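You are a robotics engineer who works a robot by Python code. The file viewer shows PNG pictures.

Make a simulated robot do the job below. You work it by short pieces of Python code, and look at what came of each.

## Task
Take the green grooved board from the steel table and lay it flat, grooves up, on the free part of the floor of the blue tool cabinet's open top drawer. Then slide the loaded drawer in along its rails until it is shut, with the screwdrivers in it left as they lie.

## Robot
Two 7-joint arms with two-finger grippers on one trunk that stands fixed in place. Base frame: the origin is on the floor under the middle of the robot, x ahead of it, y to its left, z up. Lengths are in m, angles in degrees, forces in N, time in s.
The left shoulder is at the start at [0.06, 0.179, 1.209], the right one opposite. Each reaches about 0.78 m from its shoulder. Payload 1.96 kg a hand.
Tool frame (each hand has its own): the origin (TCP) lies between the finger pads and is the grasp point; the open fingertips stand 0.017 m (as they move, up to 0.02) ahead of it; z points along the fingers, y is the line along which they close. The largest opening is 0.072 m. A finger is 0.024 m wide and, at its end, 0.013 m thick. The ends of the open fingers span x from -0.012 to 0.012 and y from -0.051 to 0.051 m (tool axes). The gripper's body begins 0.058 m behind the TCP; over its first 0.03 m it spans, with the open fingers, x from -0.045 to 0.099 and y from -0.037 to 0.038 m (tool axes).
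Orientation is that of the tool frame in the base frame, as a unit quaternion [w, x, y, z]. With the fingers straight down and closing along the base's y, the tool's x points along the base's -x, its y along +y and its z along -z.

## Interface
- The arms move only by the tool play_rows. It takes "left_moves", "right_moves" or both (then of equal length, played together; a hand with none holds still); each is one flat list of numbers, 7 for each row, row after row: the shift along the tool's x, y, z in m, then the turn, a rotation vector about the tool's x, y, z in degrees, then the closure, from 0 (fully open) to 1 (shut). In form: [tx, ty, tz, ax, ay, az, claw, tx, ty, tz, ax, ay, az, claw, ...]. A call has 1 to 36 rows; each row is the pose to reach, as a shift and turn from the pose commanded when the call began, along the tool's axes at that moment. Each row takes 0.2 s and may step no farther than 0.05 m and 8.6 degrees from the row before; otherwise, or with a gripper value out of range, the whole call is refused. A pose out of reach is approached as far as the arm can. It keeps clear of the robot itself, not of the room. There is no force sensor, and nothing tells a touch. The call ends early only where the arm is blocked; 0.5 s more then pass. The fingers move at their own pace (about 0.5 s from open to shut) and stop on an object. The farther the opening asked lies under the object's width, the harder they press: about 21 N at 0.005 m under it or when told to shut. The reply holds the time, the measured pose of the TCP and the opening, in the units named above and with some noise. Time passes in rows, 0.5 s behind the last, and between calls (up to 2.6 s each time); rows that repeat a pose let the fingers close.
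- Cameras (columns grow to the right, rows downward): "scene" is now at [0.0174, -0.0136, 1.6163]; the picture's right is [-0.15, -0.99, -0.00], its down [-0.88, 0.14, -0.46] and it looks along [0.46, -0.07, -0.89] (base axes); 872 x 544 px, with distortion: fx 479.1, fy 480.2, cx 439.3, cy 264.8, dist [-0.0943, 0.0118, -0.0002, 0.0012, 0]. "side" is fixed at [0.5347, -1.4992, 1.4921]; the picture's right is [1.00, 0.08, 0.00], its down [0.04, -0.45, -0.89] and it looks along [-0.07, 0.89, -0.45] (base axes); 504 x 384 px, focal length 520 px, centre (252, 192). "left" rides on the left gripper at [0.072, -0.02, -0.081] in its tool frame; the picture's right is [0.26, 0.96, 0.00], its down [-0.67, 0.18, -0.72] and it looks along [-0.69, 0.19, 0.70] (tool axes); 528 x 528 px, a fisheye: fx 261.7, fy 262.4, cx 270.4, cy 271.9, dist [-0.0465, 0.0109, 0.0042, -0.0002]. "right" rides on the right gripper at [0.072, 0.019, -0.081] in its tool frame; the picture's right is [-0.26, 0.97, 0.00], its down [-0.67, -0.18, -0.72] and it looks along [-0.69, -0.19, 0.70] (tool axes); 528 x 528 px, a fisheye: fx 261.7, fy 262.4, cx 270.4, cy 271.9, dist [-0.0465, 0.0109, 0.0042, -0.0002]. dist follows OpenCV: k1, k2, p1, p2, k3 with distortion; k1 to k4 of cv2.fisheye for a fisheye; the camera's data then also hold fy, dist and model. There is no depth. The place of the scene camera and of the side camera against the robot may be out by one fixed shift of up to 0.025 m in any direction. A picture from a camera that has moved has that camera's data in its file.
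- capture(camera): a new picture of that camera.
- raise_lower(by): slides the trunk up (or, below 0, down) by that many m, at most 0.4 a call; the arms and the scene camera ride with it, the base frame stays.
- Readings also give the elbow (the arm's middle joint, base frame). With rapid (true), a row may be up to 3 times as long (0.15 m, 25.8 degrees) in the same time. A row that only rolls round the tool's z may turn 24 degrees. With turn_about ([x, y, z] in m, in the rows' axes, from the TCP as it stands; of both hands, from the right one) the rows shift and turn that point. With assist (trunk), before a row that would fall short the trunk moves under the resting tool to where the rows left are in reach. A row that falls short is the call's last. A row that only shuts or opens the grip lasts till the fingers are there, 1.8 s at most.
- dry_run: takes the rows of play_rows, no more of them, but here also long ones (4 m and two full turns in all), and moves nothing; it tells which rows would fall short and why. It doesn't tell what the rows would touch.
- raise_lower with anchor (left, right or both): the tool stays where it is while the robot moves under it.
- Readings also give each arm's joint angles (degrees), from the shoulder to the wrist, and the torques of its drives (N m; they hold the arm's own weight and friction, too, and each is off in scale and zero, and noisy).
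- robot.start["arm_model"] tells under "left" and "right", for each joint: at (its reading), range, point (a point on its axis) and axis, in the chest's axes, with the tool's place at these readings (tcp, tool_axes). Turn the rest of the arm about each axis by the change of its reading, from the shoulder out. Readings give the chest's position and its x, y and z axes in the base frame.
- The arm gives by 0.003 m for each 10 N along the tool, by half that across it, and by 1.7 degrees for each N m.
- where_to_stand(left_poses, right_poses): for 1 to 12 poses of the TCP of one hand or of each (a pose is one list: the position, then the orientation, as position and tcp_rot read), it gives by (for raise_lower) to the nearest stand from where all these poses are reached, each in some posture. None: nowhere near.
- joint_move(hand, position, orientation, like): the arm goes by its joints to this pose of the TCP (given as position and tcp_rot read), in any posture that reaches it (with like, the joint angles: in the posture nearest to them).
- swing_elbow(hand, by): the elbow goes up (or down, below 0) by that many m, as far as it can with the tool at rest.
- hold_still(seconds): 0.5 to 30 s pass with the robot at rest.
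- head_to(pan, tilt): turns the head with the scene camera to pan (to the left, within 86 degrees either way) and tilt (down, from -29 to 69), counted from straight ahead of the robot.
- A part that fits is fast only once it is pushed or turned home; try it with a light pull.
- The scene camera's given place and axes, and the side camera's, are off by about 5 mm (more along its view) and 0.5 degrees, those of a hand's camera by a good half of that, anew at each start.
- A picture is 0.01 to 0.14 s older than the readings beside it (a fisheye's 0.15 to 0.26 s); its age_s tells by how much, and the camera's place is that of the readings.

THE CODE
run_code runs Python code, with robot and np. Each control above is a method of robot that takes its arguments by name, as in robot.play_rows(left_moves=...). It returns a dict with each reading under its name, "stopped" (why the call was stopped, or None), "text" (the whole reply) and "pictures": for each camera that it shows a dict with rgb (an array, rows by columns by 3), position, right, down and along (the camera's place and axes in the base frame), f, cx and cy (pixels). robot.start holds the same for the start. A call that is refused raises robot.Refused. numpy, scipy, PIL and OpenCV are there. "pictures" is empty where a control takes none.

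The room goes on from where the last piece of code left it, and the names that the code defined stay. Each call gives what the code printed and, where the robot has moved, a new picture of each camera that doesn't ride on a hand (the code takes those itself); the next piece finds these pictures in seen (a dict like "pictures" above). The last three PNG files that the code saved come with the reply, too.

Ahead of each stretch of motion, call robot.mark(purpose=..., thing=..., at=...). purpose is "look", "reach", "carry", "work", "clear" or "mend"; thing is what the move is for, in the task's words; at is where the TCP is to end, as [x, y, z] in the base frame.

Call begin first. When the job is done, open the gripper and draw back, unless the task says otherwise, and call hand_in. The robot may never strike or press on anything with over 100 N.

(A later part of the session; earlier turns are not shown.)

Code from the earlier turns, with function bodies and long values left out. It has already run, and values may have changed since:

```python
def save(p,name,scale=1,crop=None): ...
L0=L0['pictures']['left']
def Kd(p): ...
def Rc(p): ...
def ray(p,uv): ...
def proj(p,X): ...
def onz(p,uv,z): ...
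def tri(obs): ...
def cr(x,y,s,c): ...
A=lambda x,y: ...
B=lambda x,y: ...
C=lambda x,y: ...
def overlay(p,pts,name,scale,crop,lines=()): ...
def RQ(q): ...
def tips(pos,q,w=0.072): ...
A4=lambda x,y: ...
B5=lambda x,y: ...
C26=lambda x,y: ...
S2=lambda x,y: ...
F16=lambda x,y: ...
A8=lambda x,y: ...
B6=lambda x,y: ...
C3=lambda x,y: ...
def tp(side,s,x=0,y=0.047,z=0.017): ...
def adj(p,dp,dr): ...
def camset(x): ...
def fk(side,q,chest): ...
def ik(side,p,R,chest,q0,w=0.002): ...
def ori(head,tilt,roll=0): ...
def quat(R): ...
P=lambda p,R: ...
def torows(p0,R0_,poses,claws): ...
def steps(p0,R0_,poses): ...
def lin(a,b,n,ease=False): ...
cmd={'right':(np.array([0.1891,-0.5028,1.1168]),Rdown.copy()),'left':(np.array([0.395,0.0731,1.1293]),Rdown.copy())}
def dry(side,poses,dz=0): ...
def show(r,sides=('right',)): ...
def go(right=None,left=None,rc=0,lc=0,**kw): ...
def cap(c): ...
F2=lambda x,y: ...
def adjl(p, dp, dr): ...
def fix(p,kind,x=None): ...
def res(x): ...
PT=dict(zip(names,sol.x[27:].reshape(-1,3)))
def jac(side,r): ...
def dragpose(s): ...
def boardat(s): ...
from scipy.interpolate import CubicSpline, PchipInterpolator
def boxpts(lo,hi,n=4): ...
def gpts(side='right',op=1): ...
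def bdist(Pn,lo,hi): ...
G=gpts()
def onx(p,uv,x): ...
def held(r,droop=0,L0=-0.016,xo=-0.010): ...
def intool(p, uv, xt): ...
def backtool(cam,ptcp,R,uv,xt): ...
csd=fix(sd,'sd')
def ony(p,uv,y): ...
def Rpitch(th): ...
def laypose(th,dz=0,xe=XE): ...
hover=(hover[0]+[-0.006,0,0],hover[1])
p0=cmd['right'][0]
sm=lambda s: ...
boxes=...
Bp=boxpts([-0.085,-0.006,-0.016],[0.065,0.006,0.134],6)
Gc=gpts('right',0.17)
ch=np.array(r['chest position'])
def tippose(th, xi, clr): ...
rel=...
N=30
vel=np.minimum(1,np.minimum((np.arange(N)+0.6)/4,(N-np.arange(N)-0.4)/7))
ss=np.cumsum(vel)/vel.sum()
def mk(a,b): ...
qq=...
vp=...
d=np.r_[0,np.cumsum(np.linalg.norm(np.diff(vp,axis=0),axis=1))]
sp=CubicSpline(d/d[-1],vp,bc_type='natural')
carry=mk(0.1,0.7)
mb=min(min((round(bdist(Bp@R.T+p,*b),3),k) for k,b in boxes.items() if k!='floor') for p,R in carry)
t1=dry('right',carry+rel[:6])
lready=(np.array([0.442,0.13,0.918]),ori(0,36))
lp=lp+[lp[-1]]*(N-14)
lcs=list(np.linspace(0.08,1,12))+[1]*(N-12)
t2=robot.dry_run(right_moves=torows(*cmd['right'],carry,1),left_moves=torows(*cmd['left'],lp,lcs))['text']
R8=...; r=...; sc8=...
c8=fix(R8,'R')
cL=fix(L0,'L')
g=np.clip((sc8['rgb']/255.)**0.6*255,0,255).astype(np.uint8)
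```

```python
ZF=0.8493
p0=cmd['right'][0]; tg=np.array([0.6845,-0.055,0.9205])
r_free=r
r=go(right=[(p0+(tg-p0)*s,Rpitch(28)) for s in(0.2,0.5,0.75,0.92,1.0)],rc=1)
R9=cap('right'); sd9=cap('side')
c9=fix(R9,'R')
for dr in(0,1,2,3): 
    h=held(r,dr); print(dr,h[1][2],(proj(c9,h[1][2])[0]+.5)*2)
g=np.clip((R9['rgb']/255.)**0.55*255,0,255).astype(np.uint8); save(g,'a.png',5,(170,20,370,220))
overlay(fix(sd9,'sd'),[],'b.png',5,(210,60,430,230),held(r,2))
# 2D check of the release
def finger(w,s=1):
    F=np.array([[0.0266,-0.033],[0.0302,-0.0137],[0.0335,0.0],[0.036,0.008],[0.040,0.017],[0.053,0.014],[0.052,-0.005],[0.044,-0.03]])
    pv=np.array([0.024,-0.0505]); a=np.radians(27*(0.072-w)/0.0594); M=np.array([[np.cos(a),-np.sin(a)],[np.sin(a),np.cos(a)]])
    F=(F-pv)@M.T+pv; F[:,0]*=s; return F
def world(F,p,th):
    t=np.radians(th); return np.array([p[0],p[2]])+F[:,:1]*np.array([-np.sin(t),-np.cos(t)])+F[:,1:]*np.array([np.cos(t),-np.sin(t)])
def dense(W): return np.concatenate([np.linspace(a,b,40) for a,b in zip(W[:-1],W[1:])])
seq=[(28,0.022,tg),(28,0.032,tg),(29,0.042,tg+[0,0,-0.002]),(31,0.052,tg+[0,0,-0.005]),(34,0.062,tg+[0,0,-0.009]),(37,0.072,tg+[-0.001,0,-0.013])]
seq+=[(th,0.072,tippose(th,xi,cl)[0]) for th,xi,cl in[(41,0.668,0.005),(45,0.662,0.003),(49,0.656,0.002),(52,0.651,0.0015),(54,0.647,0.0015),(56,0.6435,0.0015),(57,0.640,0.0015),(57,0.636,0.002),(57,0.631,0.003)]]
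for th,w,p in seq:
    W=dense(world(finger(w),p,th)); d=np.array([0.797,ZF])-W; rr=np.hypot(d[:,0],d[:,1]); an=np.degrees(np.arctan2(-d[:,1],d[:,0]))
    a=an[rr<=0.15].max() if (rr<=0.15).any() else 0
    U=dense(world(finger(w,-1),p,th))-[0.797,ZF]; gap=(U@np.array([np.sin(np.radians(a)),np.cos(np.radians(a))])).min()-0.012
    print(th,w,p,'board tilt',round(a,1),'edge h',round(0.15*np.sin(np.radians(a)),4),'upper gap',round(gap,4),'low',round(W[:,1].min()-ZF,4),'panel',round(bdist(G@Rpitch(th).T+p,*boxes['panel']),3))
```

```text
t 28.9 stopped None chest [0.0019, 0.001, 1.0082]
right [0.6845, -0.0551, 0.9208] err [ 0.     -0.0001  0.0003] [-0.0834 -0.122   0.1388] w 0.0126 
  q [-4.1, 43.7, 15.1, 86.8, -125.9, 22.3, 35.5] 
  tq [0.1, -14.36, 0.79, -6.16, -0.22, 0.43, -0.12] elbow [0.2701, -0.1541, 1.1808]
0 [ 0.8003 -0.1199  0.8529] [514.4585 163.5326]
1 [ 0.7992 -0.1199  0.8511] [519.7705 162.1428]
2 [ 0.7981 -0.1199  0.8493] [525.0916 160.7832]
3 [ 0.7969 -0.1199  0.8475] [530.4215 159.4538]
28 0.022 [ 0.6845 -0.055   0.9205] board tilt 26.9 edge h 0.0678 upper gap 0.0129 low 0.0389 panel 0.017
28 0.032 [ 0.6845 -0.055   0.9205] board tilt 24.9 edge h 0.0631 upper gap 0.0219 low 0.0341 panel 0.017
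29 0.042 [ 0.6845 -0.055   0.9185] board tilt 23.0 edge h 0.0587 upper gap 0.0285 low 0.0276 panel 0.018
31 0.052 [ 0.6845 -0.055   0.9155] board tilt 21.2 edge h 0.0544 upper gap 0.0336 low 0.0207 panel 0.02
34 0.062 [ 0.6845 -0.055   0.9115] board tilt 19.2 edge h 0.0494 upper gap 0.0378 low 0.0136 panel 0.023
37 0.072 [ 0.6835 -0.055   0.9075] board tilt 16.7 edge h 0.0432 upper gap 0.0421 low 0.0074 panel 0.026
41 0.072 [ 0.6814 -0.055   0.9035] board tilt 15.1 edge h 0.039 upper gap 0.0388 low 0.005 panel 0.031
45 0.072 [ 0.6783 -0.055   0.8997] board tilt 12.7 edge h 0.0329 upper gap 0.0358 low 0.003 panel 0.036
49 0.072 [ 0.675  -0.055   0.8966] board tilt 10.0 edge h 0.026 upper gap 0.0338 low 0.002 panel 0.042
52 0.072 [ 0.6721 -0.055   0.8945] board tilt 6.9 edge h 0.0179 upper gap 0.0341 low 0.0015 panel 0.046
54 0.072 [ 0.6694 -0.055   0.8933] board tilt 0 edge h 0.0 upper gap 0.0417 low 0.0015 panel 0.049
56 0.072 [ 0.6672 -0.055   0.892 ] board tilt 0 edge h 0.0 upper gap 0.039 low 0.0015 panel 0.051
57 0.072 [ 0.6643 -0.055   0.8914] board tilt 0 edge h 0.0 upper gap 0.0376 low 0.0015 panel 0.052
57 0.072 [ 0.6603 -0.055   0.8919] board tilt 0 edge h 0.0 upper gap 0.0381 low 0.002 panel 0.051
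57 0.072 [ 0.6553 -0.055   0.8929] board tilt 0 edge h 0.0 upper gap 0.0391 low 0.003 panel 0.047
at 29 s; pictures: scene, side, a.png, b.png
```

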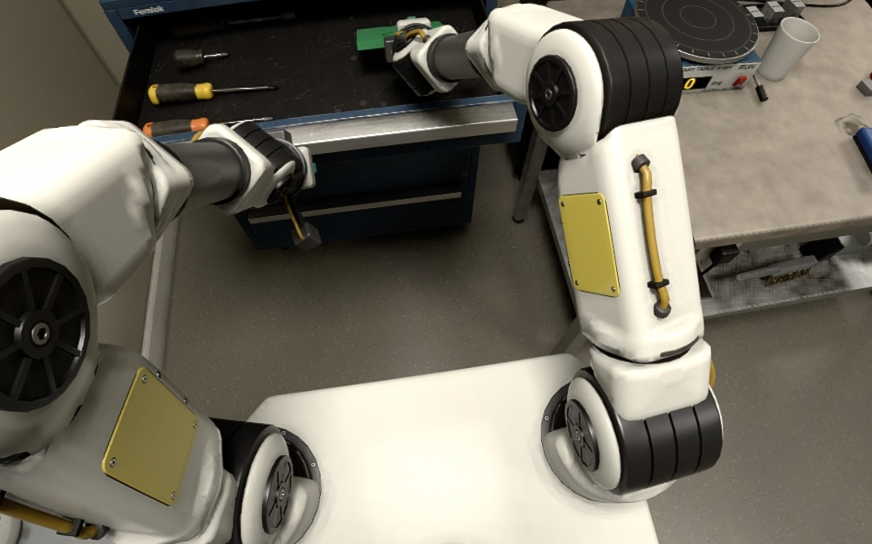

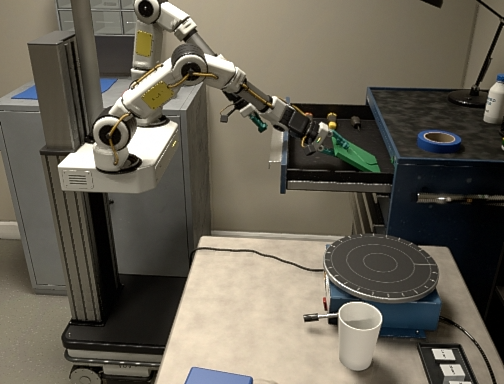

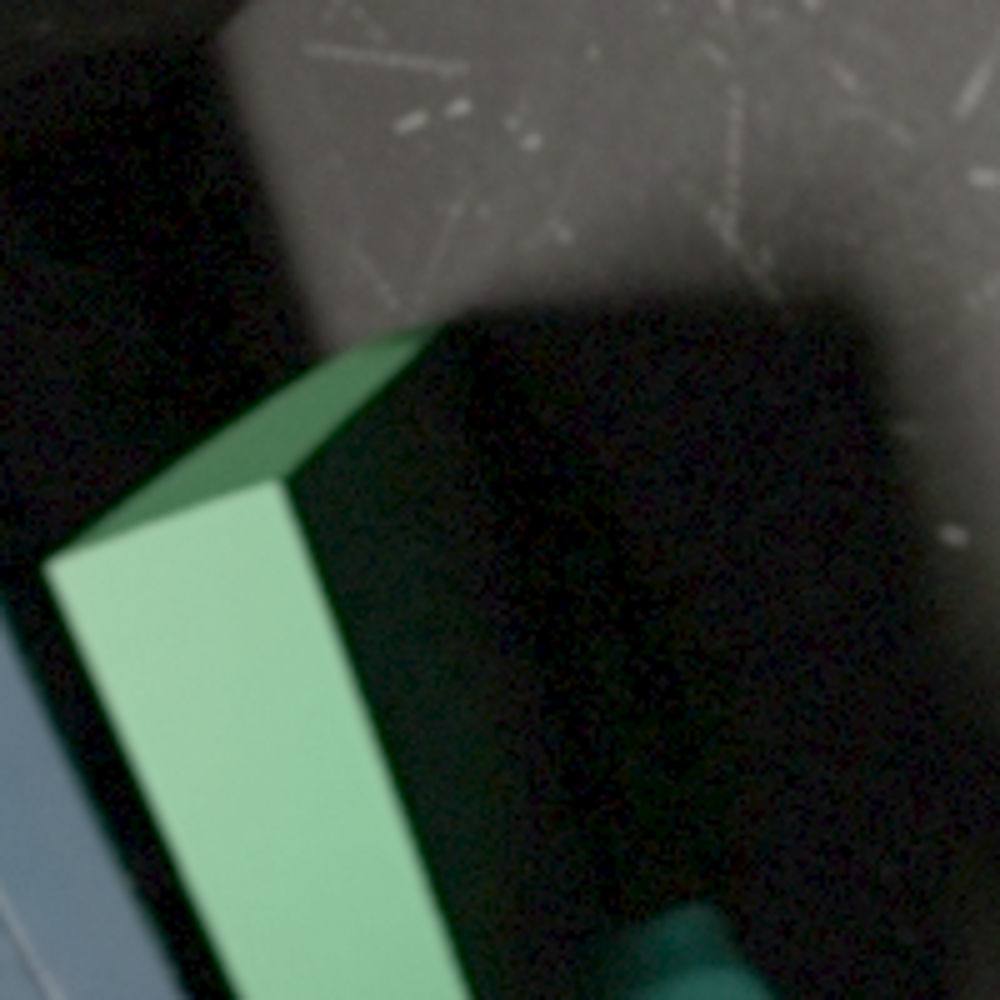

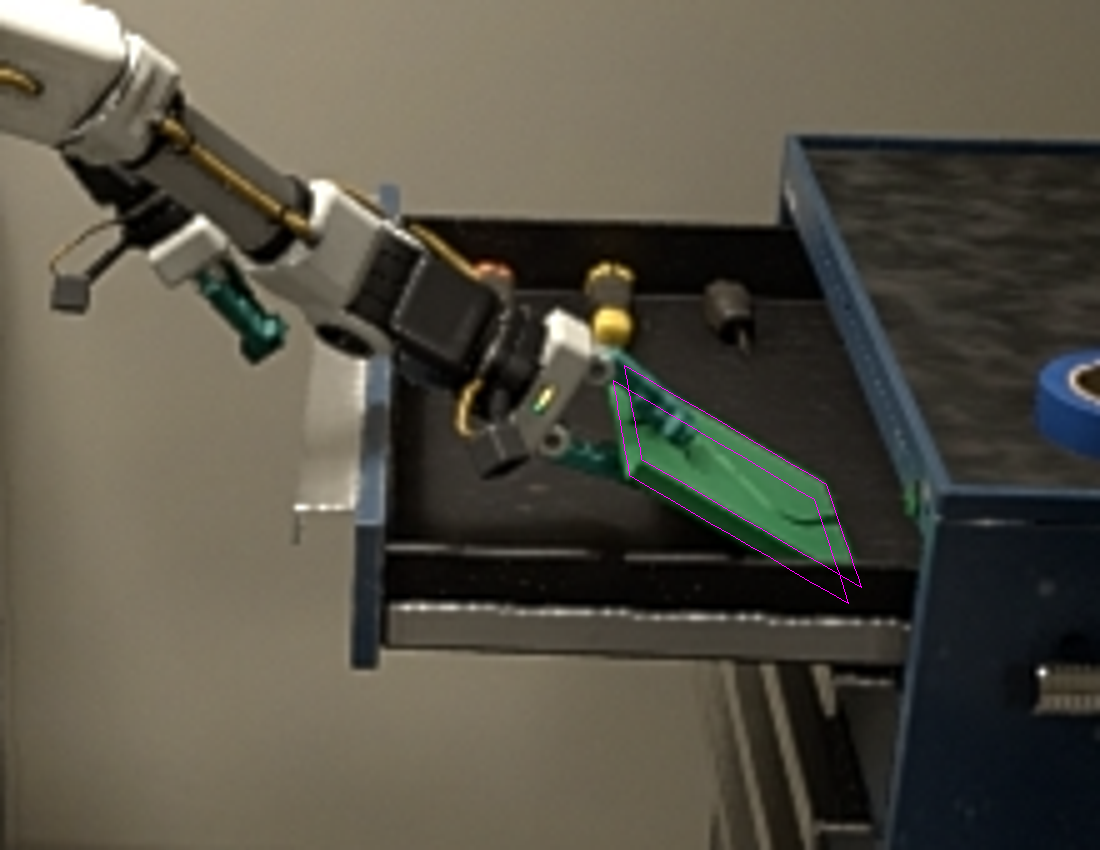

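```python
seq=[(28,0.021,tg+[0,0,-0.0005]),(28.5,0.029,tg+[0,0,-0.001]),(29,0.037,tg+[0,0,-0.002]),(30,0.046,tg+[0,0,-0.0035]),(32,0.055,tg+[0,0,-0.006]),(34.5,0.064,tg+[0,0,-0.0095]),(37,0.072,tg+[-0.001,0,-0.013])]
seq+=[(th,0.072,tippose(th,xi,cl)[0]) for th,xi,cl in[(40.5,0.669,0.005),(44,0.664,0.0035),(47,0.660,0.0025),(49.5,0.657,0.002),(51.5,0.6545,0.0015),(53,0.6525,0.0015),(54,0.6505,0.0012),(55,0.6485,0.0012),(55.5,0.6465,0.0012),(56,0.6445,0.0012),(56,0.642,0.0015),(56,0.638,0.002),(56,0.633,0.003)]]
path=[(np.array(p),Rpitch(th)) for th,w,p in seq]; cl=[max(0,1-w/0.072) for th,w,p in seq]
t=robot.dry_run(right_moves=torows(*cmd['right'],path,cl))['text']; print(t,steps(*cmd['right'],path))
if 'every row' in t:
    robot.mark(purpose='carry',thing='green grooved board (lay it flat on the drawer floor)',at=[float(v) for v in path[-1][0]])
    r=go(right=path,rc=cl)
    R10=cap('right'); sd10=cap('side')
    fl=[[0.648,-0.12,ZF+.012],[0.798,-0.12,ZF+.012],[0.798,0.03,ZF+.012],[0.648,0.03,ZF+.012],[0.648,-0.12,ZF+.012]]
    overlay(fix(R10,'R'),[],'r.png',2,(0,0,528,528),[fl]); overlay(fix(sd10,'sd'),[],'b.png',5,(210,60,430,230),[fl])
```

```text
every row is in reach (np.float64(0.00509901951359279), np.float64(3.499999999999999))
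t 33.8 stopped None chest [0.0014, 0.0018, 1.0094]
right [0.6556, -0.0558, 0.8935] err [-0.0011 -0.0008 -0.    ] [-0.0538  0.2056 -0.1012] w 0.0718 
  q [5.6, 49.0, 31.3, 74.4, -52.7, 35.9, -43.5] 
  tq [0.64, -14.56, 3.11, -5.91, -0.2, -0.44, -0.16] elbow [0.2843, -0.1841, 1.1643]
at 34 s; pictures: scene, side, r.png, b.png
```

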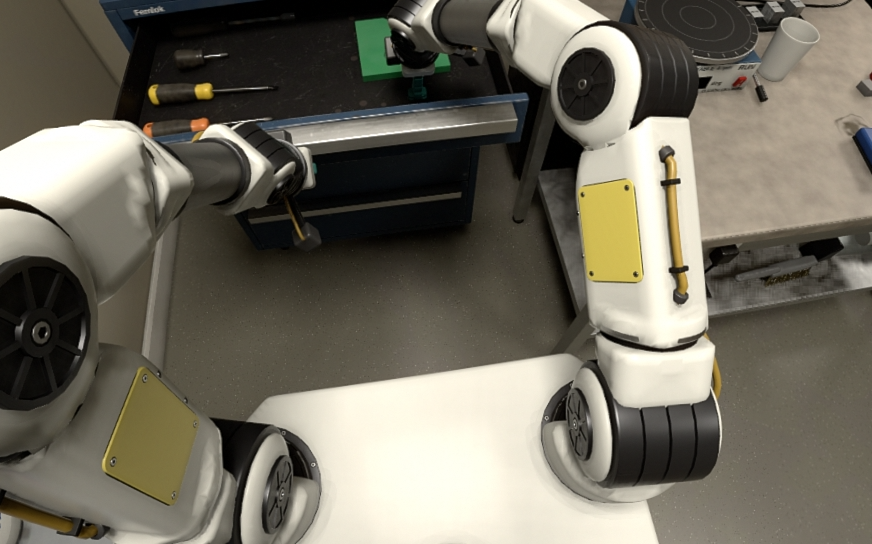

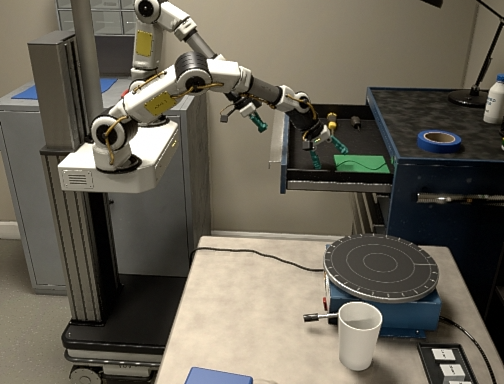

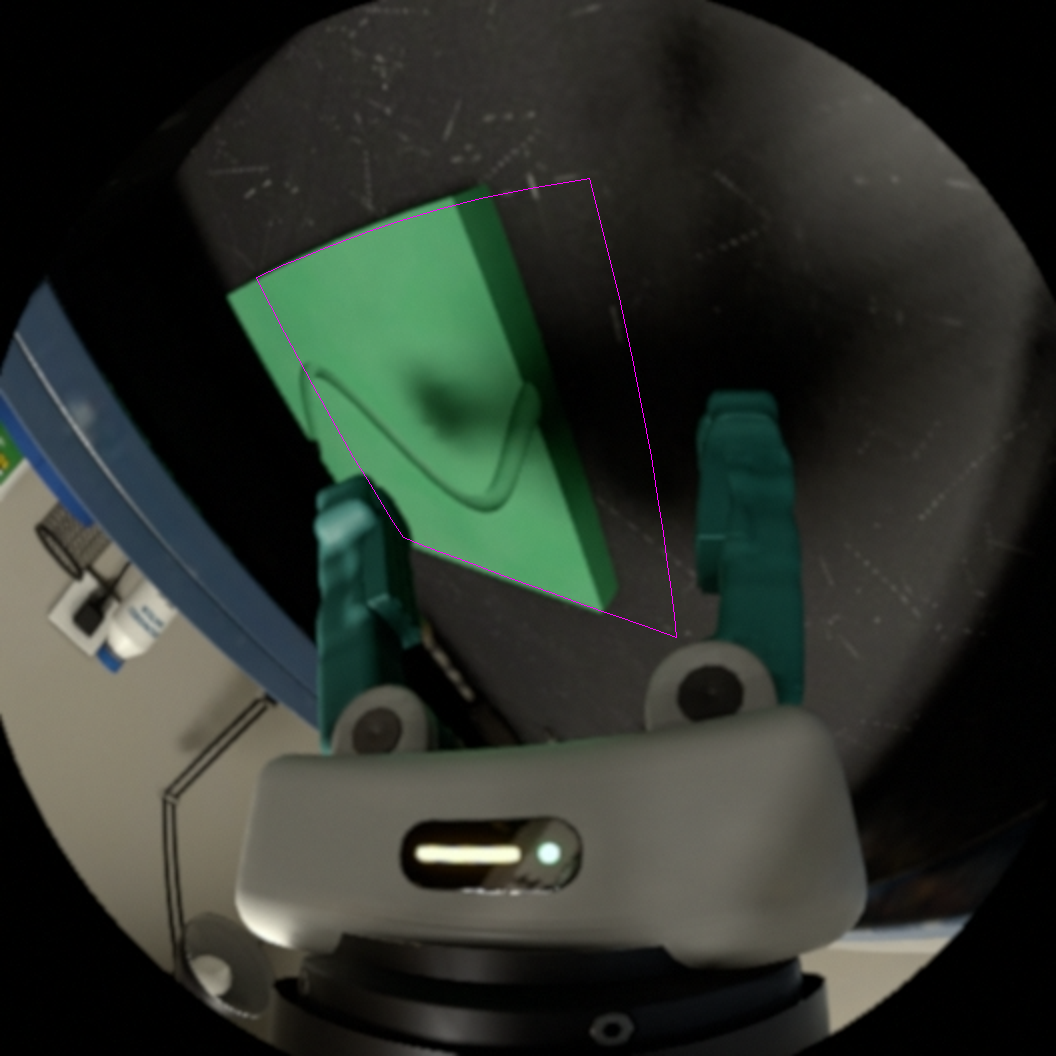

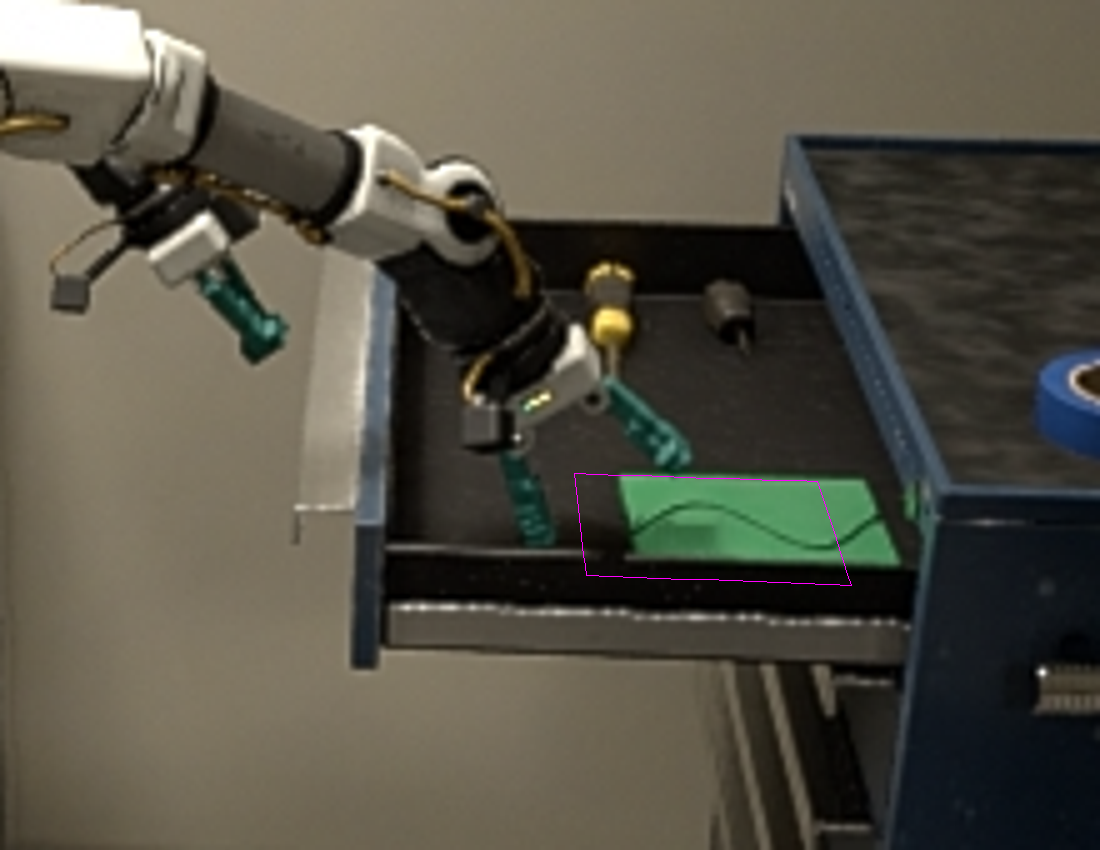

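```python
p0=cmd['right'][0]
vp=np.array([p0,p0+[-0.006,-0.002,0.05],[0.625,-0.09,1.01],[0.575,-0.17,1.04],[0.54,-0.24,1.045]])
d=np.r_[0,np.cumsum(np.linalg.norm(np.diff(vp,axis=0),axis=1))]; sp=CubicSpline(d/d[-1],vp,bc_type='natural')
N=10; ss=0.5-0.5*np.cos(np.pi*np.arange(1,N+1)/N)
path=[(sp(s),Rpitch(56-11*s)) for s in ss]
print([min((round(bdist(G@R.T+p,*b),3),k) for k,b in boxes.items() if k!='floor') for p,R in path],steps(*cmd['right'],path))
t=dry('right',path); print(t)
if 'every row' in t:
    robot.mark(purpose='clear',thing='green grooved board',at=[0.54,-0.24,1.045])
    r=go(right=path)
    L1=cap('left'); R11=cap('right'); sd11=cap('side'); sc11=cap('scene')
    hl=[[[0.4835,-0.182,z],[0.4835,0.4,z]] for z in(0.9243,0.900)]
    overlay(fix(L1,'L'),[],'l.png',2,(0,0,528,528),hl); save(R11,'r.png',2); save(sd11,'b.png',5,(210,60,430,230))
    print(r['left_position'],r['left_tcp_rot'],r['left_joint torques'])
```

```text
[(0.042, 'wall'), (0.057, 'wall'), (0.071, 'panel'), (0.074, 'panel'), (0.073, 'panel'), (0.072, 'panel'), (0.07, 'panel'), (0.07, 'panel'), (0.073, 'panel'), (0.074, 'panel')] (np.float64(0.047888971226242895), np.float64(1.6995934690622065))
every row is in reach
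t 36.3 stopped None chest [0.0008, -0.0001, 1.0083]
right [0.5405, -0.2401, 1.045] err [ 0.0005 -0.0001  0.    ] [-0.062   0.2838  0.1497] w 0.0718 
  q [67.7, 7.3, 61.0, 110.4, 1.1, 21.6, -100.4] 
  tq [0.02, -5.09, 0.28, -6.8, -0.08, -0.79, -0.1] elbow [0.1076, -0.2161, 1.275]
[0.4426, 0.131, 0.9178] [0.308, 0.0, 0.951, -0.001] [0.6, -10.41, 0.43, -4.33, -0.16, -0.44, 0.03]
at 36 s; pictures: scene, side, l.png, r.png, b.png
```

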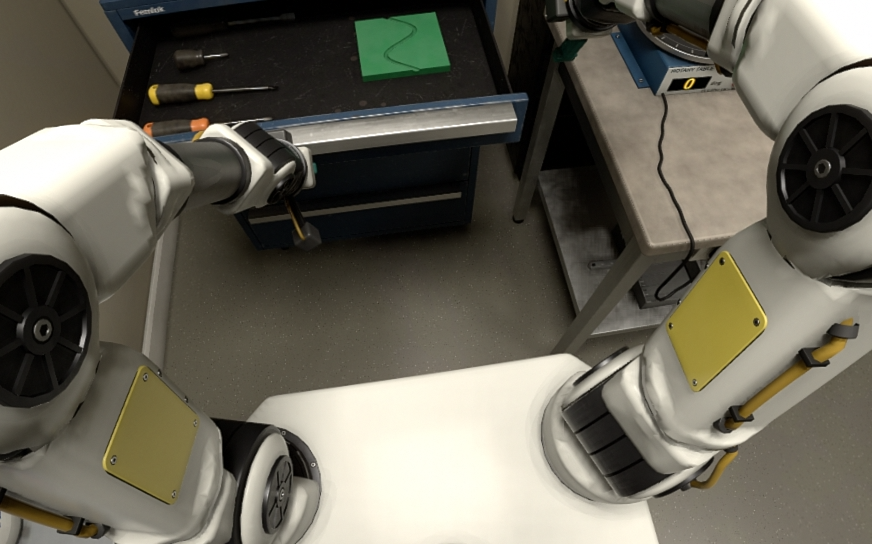

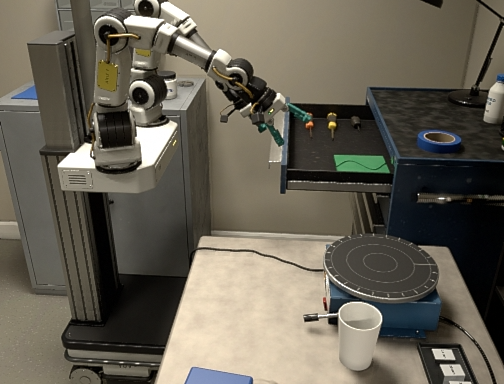

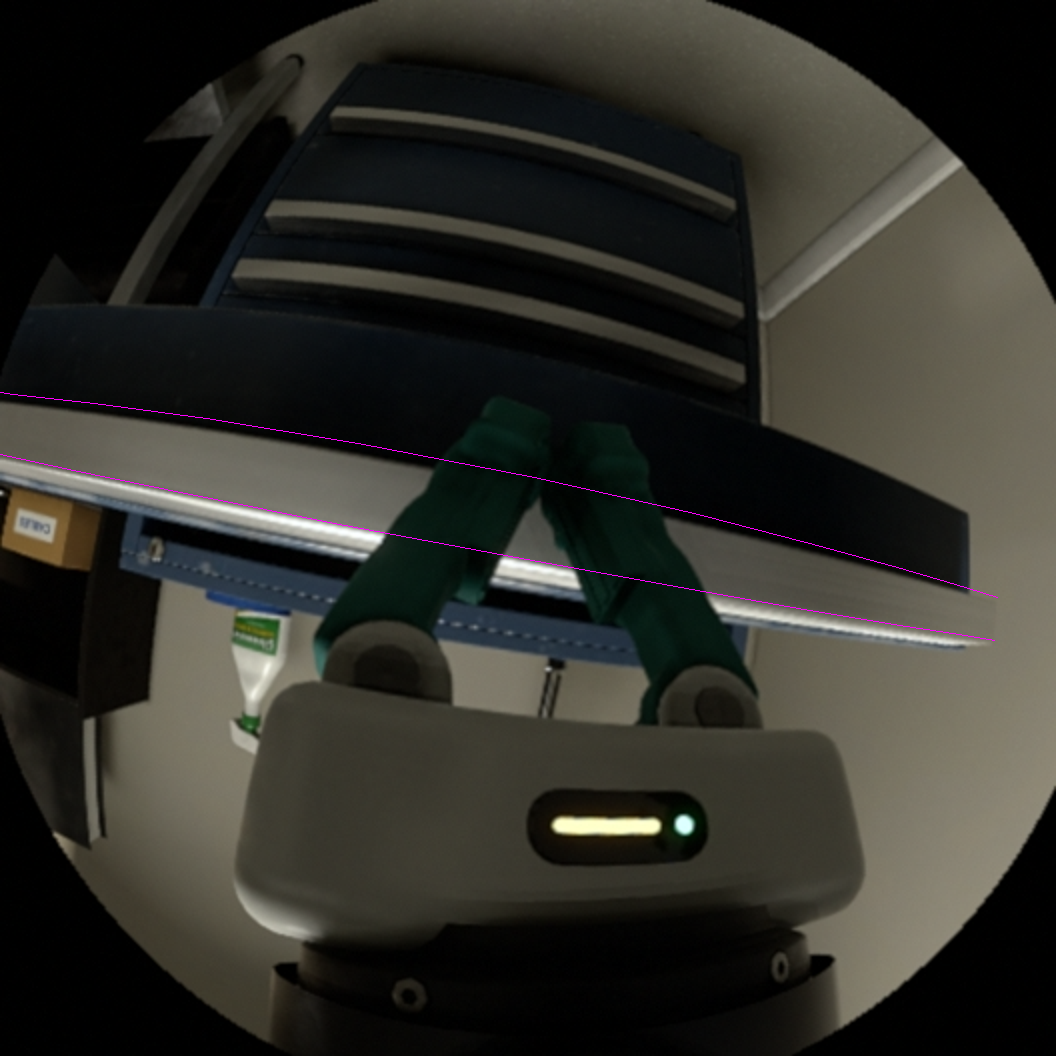

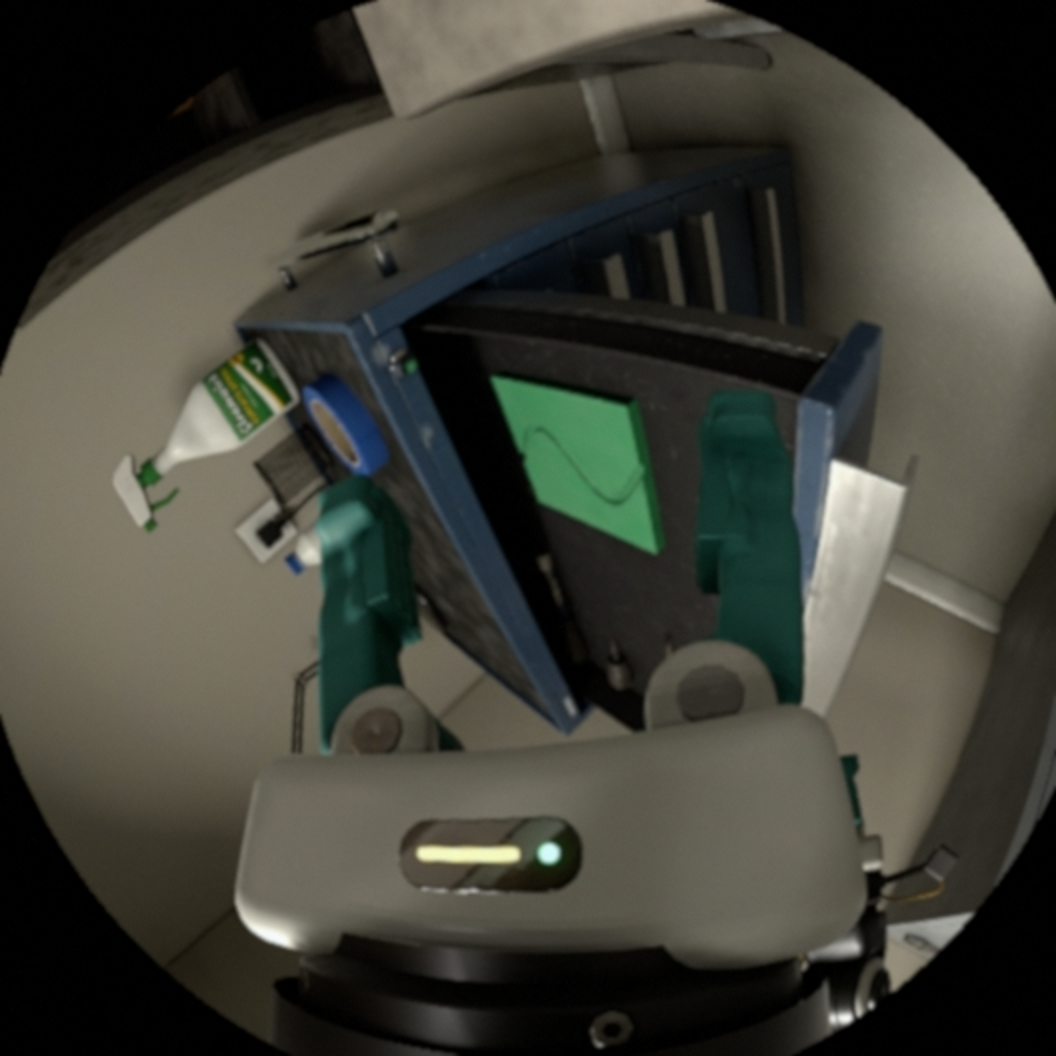

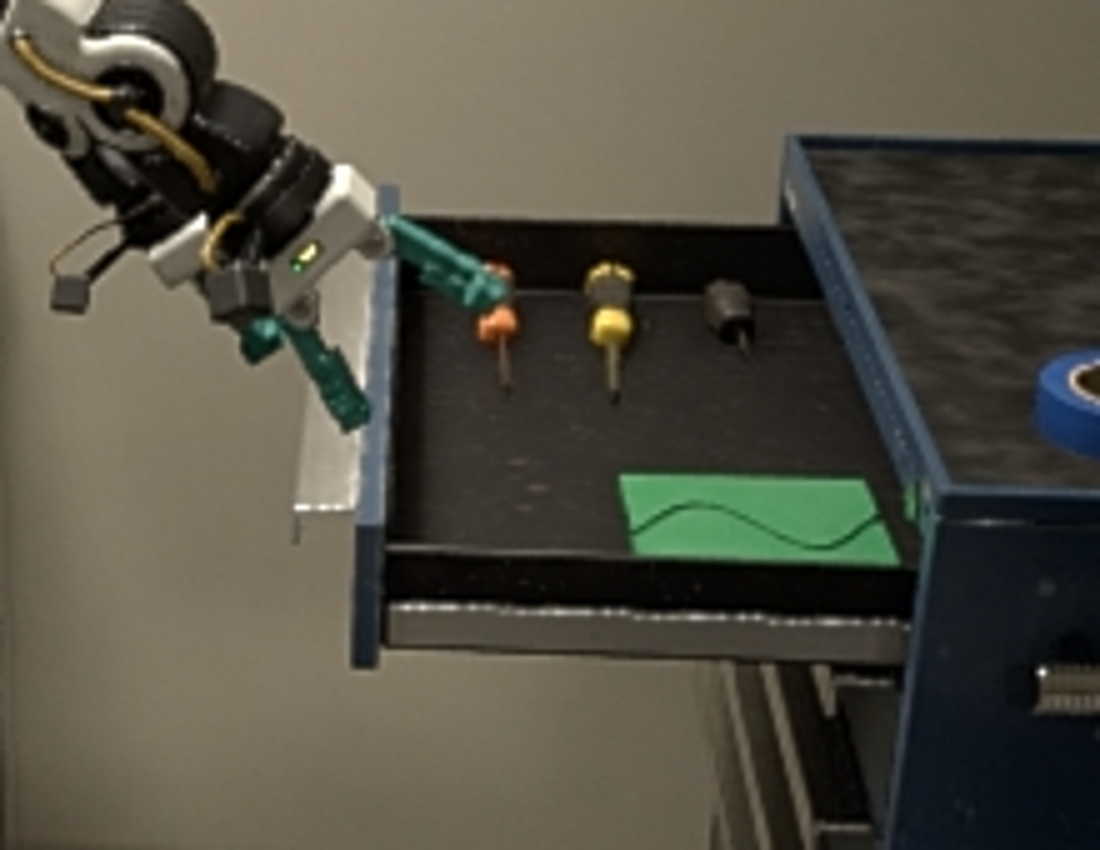

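```python
cl1=fix(L1,'L'); cr11=fix(R11,'R')
for a,b in[((331,118),(774,189)),((268,213),(711,213)),((234,272),(671,230))]:
    print('lower handles',tri([(cl1,F2(*a)),(cr11,F2(*b))]))
print('handle top R',tri([(cr11,F2(905,486)),(csd,B5(95,458)),(cL,C26(99,109))]),'cab corner',tri([(cr11,F2(357,319)),(csd,B5(735,437)),(cL,C26(127,497))]))
def pushpose(xc):
    tau=36+20*np.clip((xc-0.4635)/0.31,0,1); t=np.radians(tau)
    return (np.array([xc-0.019*np.sin(t)-0.012*np.cos(t),0.13,0.9135+0.019*np.cos(t)-0.012*np.sin(t)]),ori(0,tau))
xs=0.463+np.cumsum([0.004,0.006,0.005,0.003,0.003,0.003,0.004,0.006,0.008,0.010,0.011,0.011,0.010,0.008,0.006,0.003]); print(xs)
path=[pushpose(v) for v in xs]
t=dry('left',path+[pushpose(0.65),pushpose(0.72),pushpose(0.79)]); print(t)
if 'every row' in t:
    robot.mark(purpose='work',thing='top drawer of the blue tool cabinet (slide it shut)',at=[float(v) for v in pushpose(0.78)[0]])
    r=go(left=path,lc=1)
    R12=cap('right'); sd12=cap('side'); L2=cap('left')
    dx=xs[-1]-0.4835
    overlay(fix(sd12,'sd'),[PT[k]+[dx,0,0] for k in('tipO','tipY','tipK','hRf','pRf','pRbot')],'b.png',5,(210,60,430,230)); save(R12,'r.png',2); save(L2,'l.png',1.5)
```

```text
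lower handles (array([ 0.7823, -0.1841,  0.3441]), [0.0072, 0.0072])
lower handles (array([ 0.7836, -0.184 ,  0.5437]), [0.0061, 0.0061])
lower handles (array([ 0.7817, -0.1848,  0.6365]), [0.0058, 0.0058])
handle top R (array([ 0.484 , -0.1832,  0.9241]), [0.001, 0.0011, 0.0004]) cab corner (array([ 0.8151, -0.2289,  0.9651]), [0.0065, 0.0037, 0.0038])
[0.467 0.473 0.478 0.481 0.484 0.487 0.491 0.497 0.505 0.515 0.526 0.537
 0.547 0.555 0.561 0.564]
every row is in reach
t 39.8 stopped None chest [0.0005, 0.0, 1.0082]
left [0.541, 0.1294, 0.9199] err [-0.0013 -0.0006  0.0005] [-0.1068  0.2854 -0.0415] w 0.0 
  q [-16.8, 17.1, -10.0, 118.3, -43.1, 3.9, 50.4] 
  tq [0.67, -15.71, 0.56, -6.71, -0.06, -1.06, -0.05] elbow [0.1696, 0.1526, 1.2564]
at 40 s; pictures: scene, side, b.png, r.png, l.png
```

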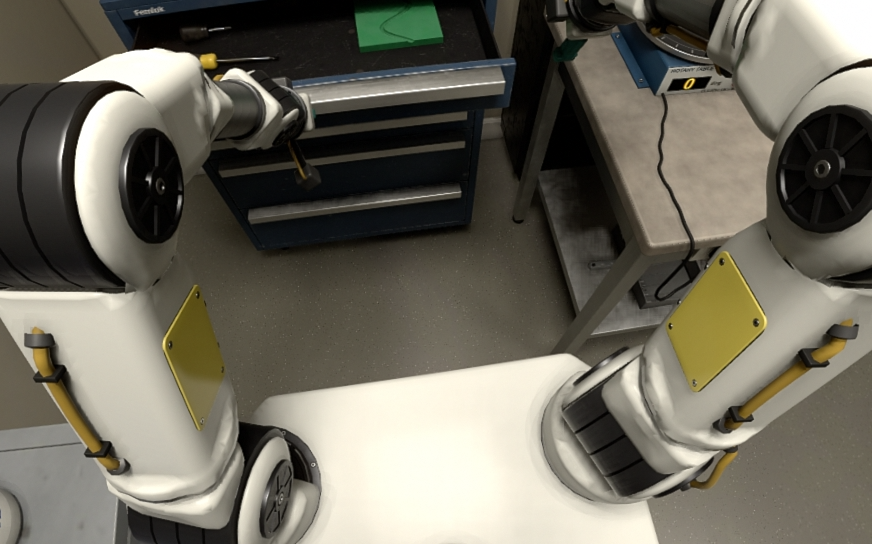

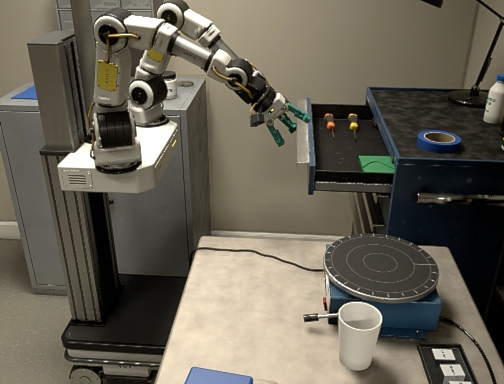

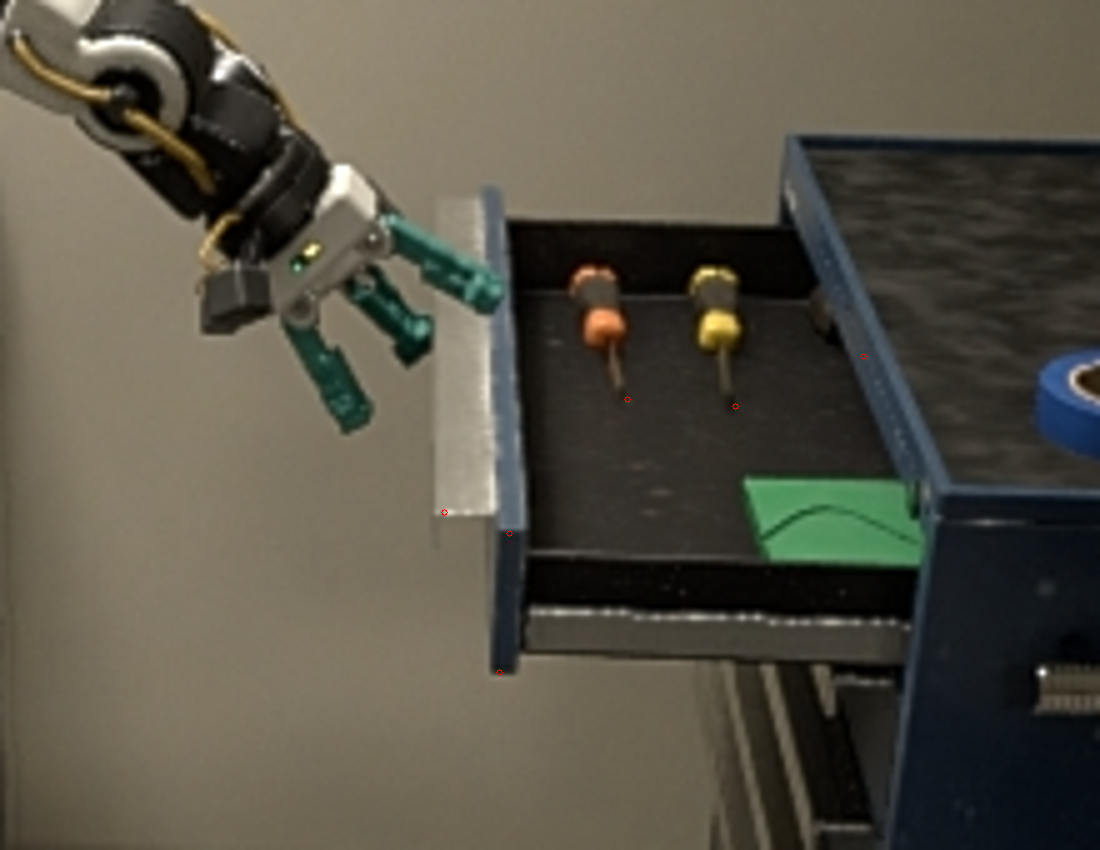

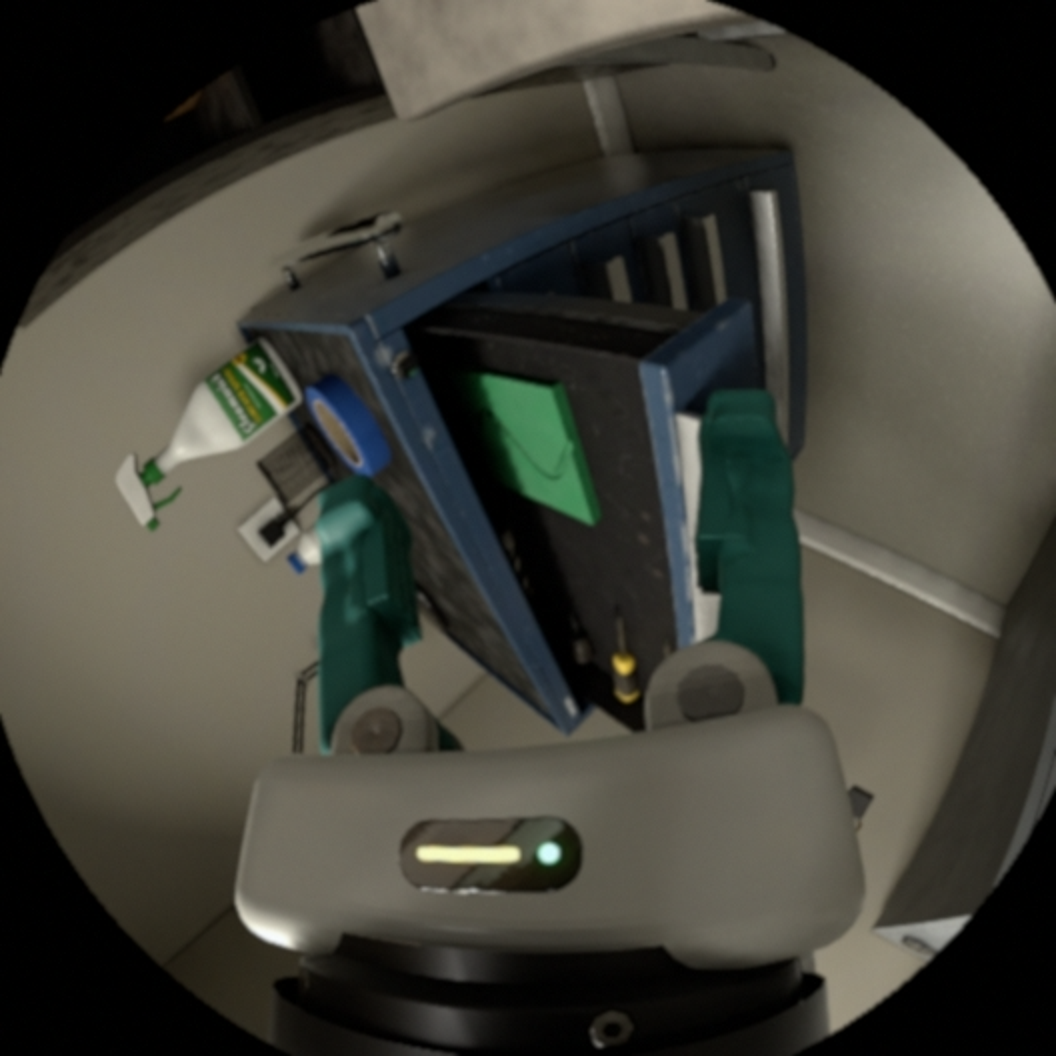

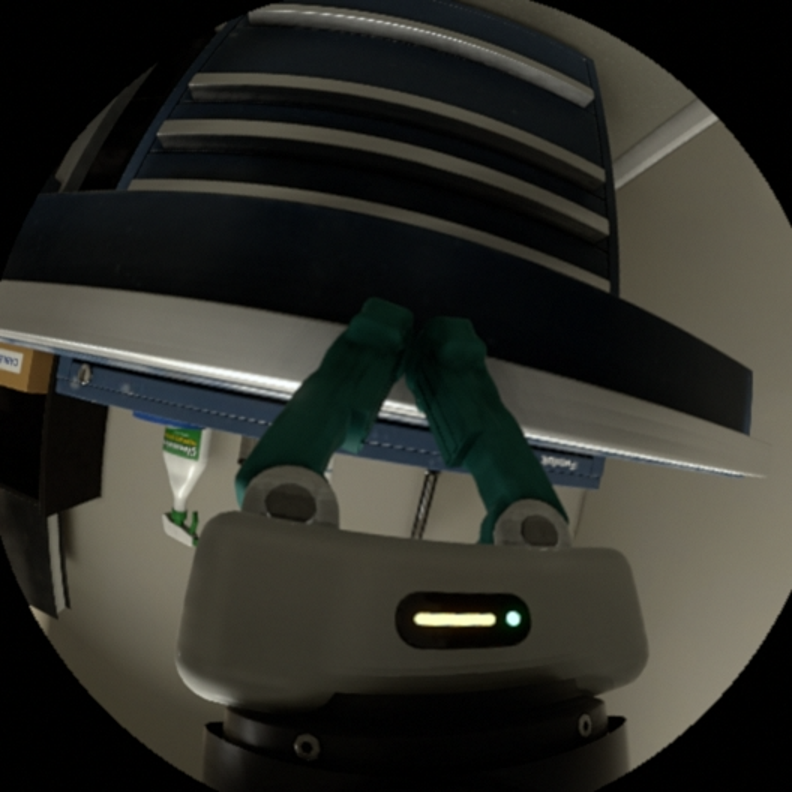

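```python
N=20; vel=np.minimum(1,np.minimum((np.arange(N)+0.7)/5,(N-np.arange(N)-0.2)/7)); xs=0.564+(0.776-0.564)*np.cumsum(vel)/vel.sum(); print(np.diff(xs).max()/0.2)
r=go(left=[pushpose(v) for v in xs],lc=1)
r_a=r
R13=cap('right'); sd13=cap('side'); L3=cap('left')
dx=0.782-0.4837
overlay(fix(sd13,'sd'),[PT[k]+[dx,0,0] for k in('hRf','pRf','pRbot','hLf')],'b.png',7,(320,70,440,230)); save(R13,'r.png',4,(130,80,380,390)); save(L3,'l.png',1.5)
```

```text
0.07310344827586246
t 44.4 stopped None chest [0.0023, -0.0002, 1.0087]
left [0.7541, 0.1298, 0.9137] err [ 0.0006 -0.0002 -0.0005] [ 0.0538 -0.0506 -0.1011] w 0.0 
  q [-2.9, 56.0, 4.0, 61.1, -41.5, 8.9, 41.1] 
  tq [0.88, -23.69, 1.08, -5.58, -0.12, -0.76, 0.01] elbow [0.3047, 0.1632, 1.1313]
at 44 s; pictures: scene, side, b.png, r.png, l.png
```

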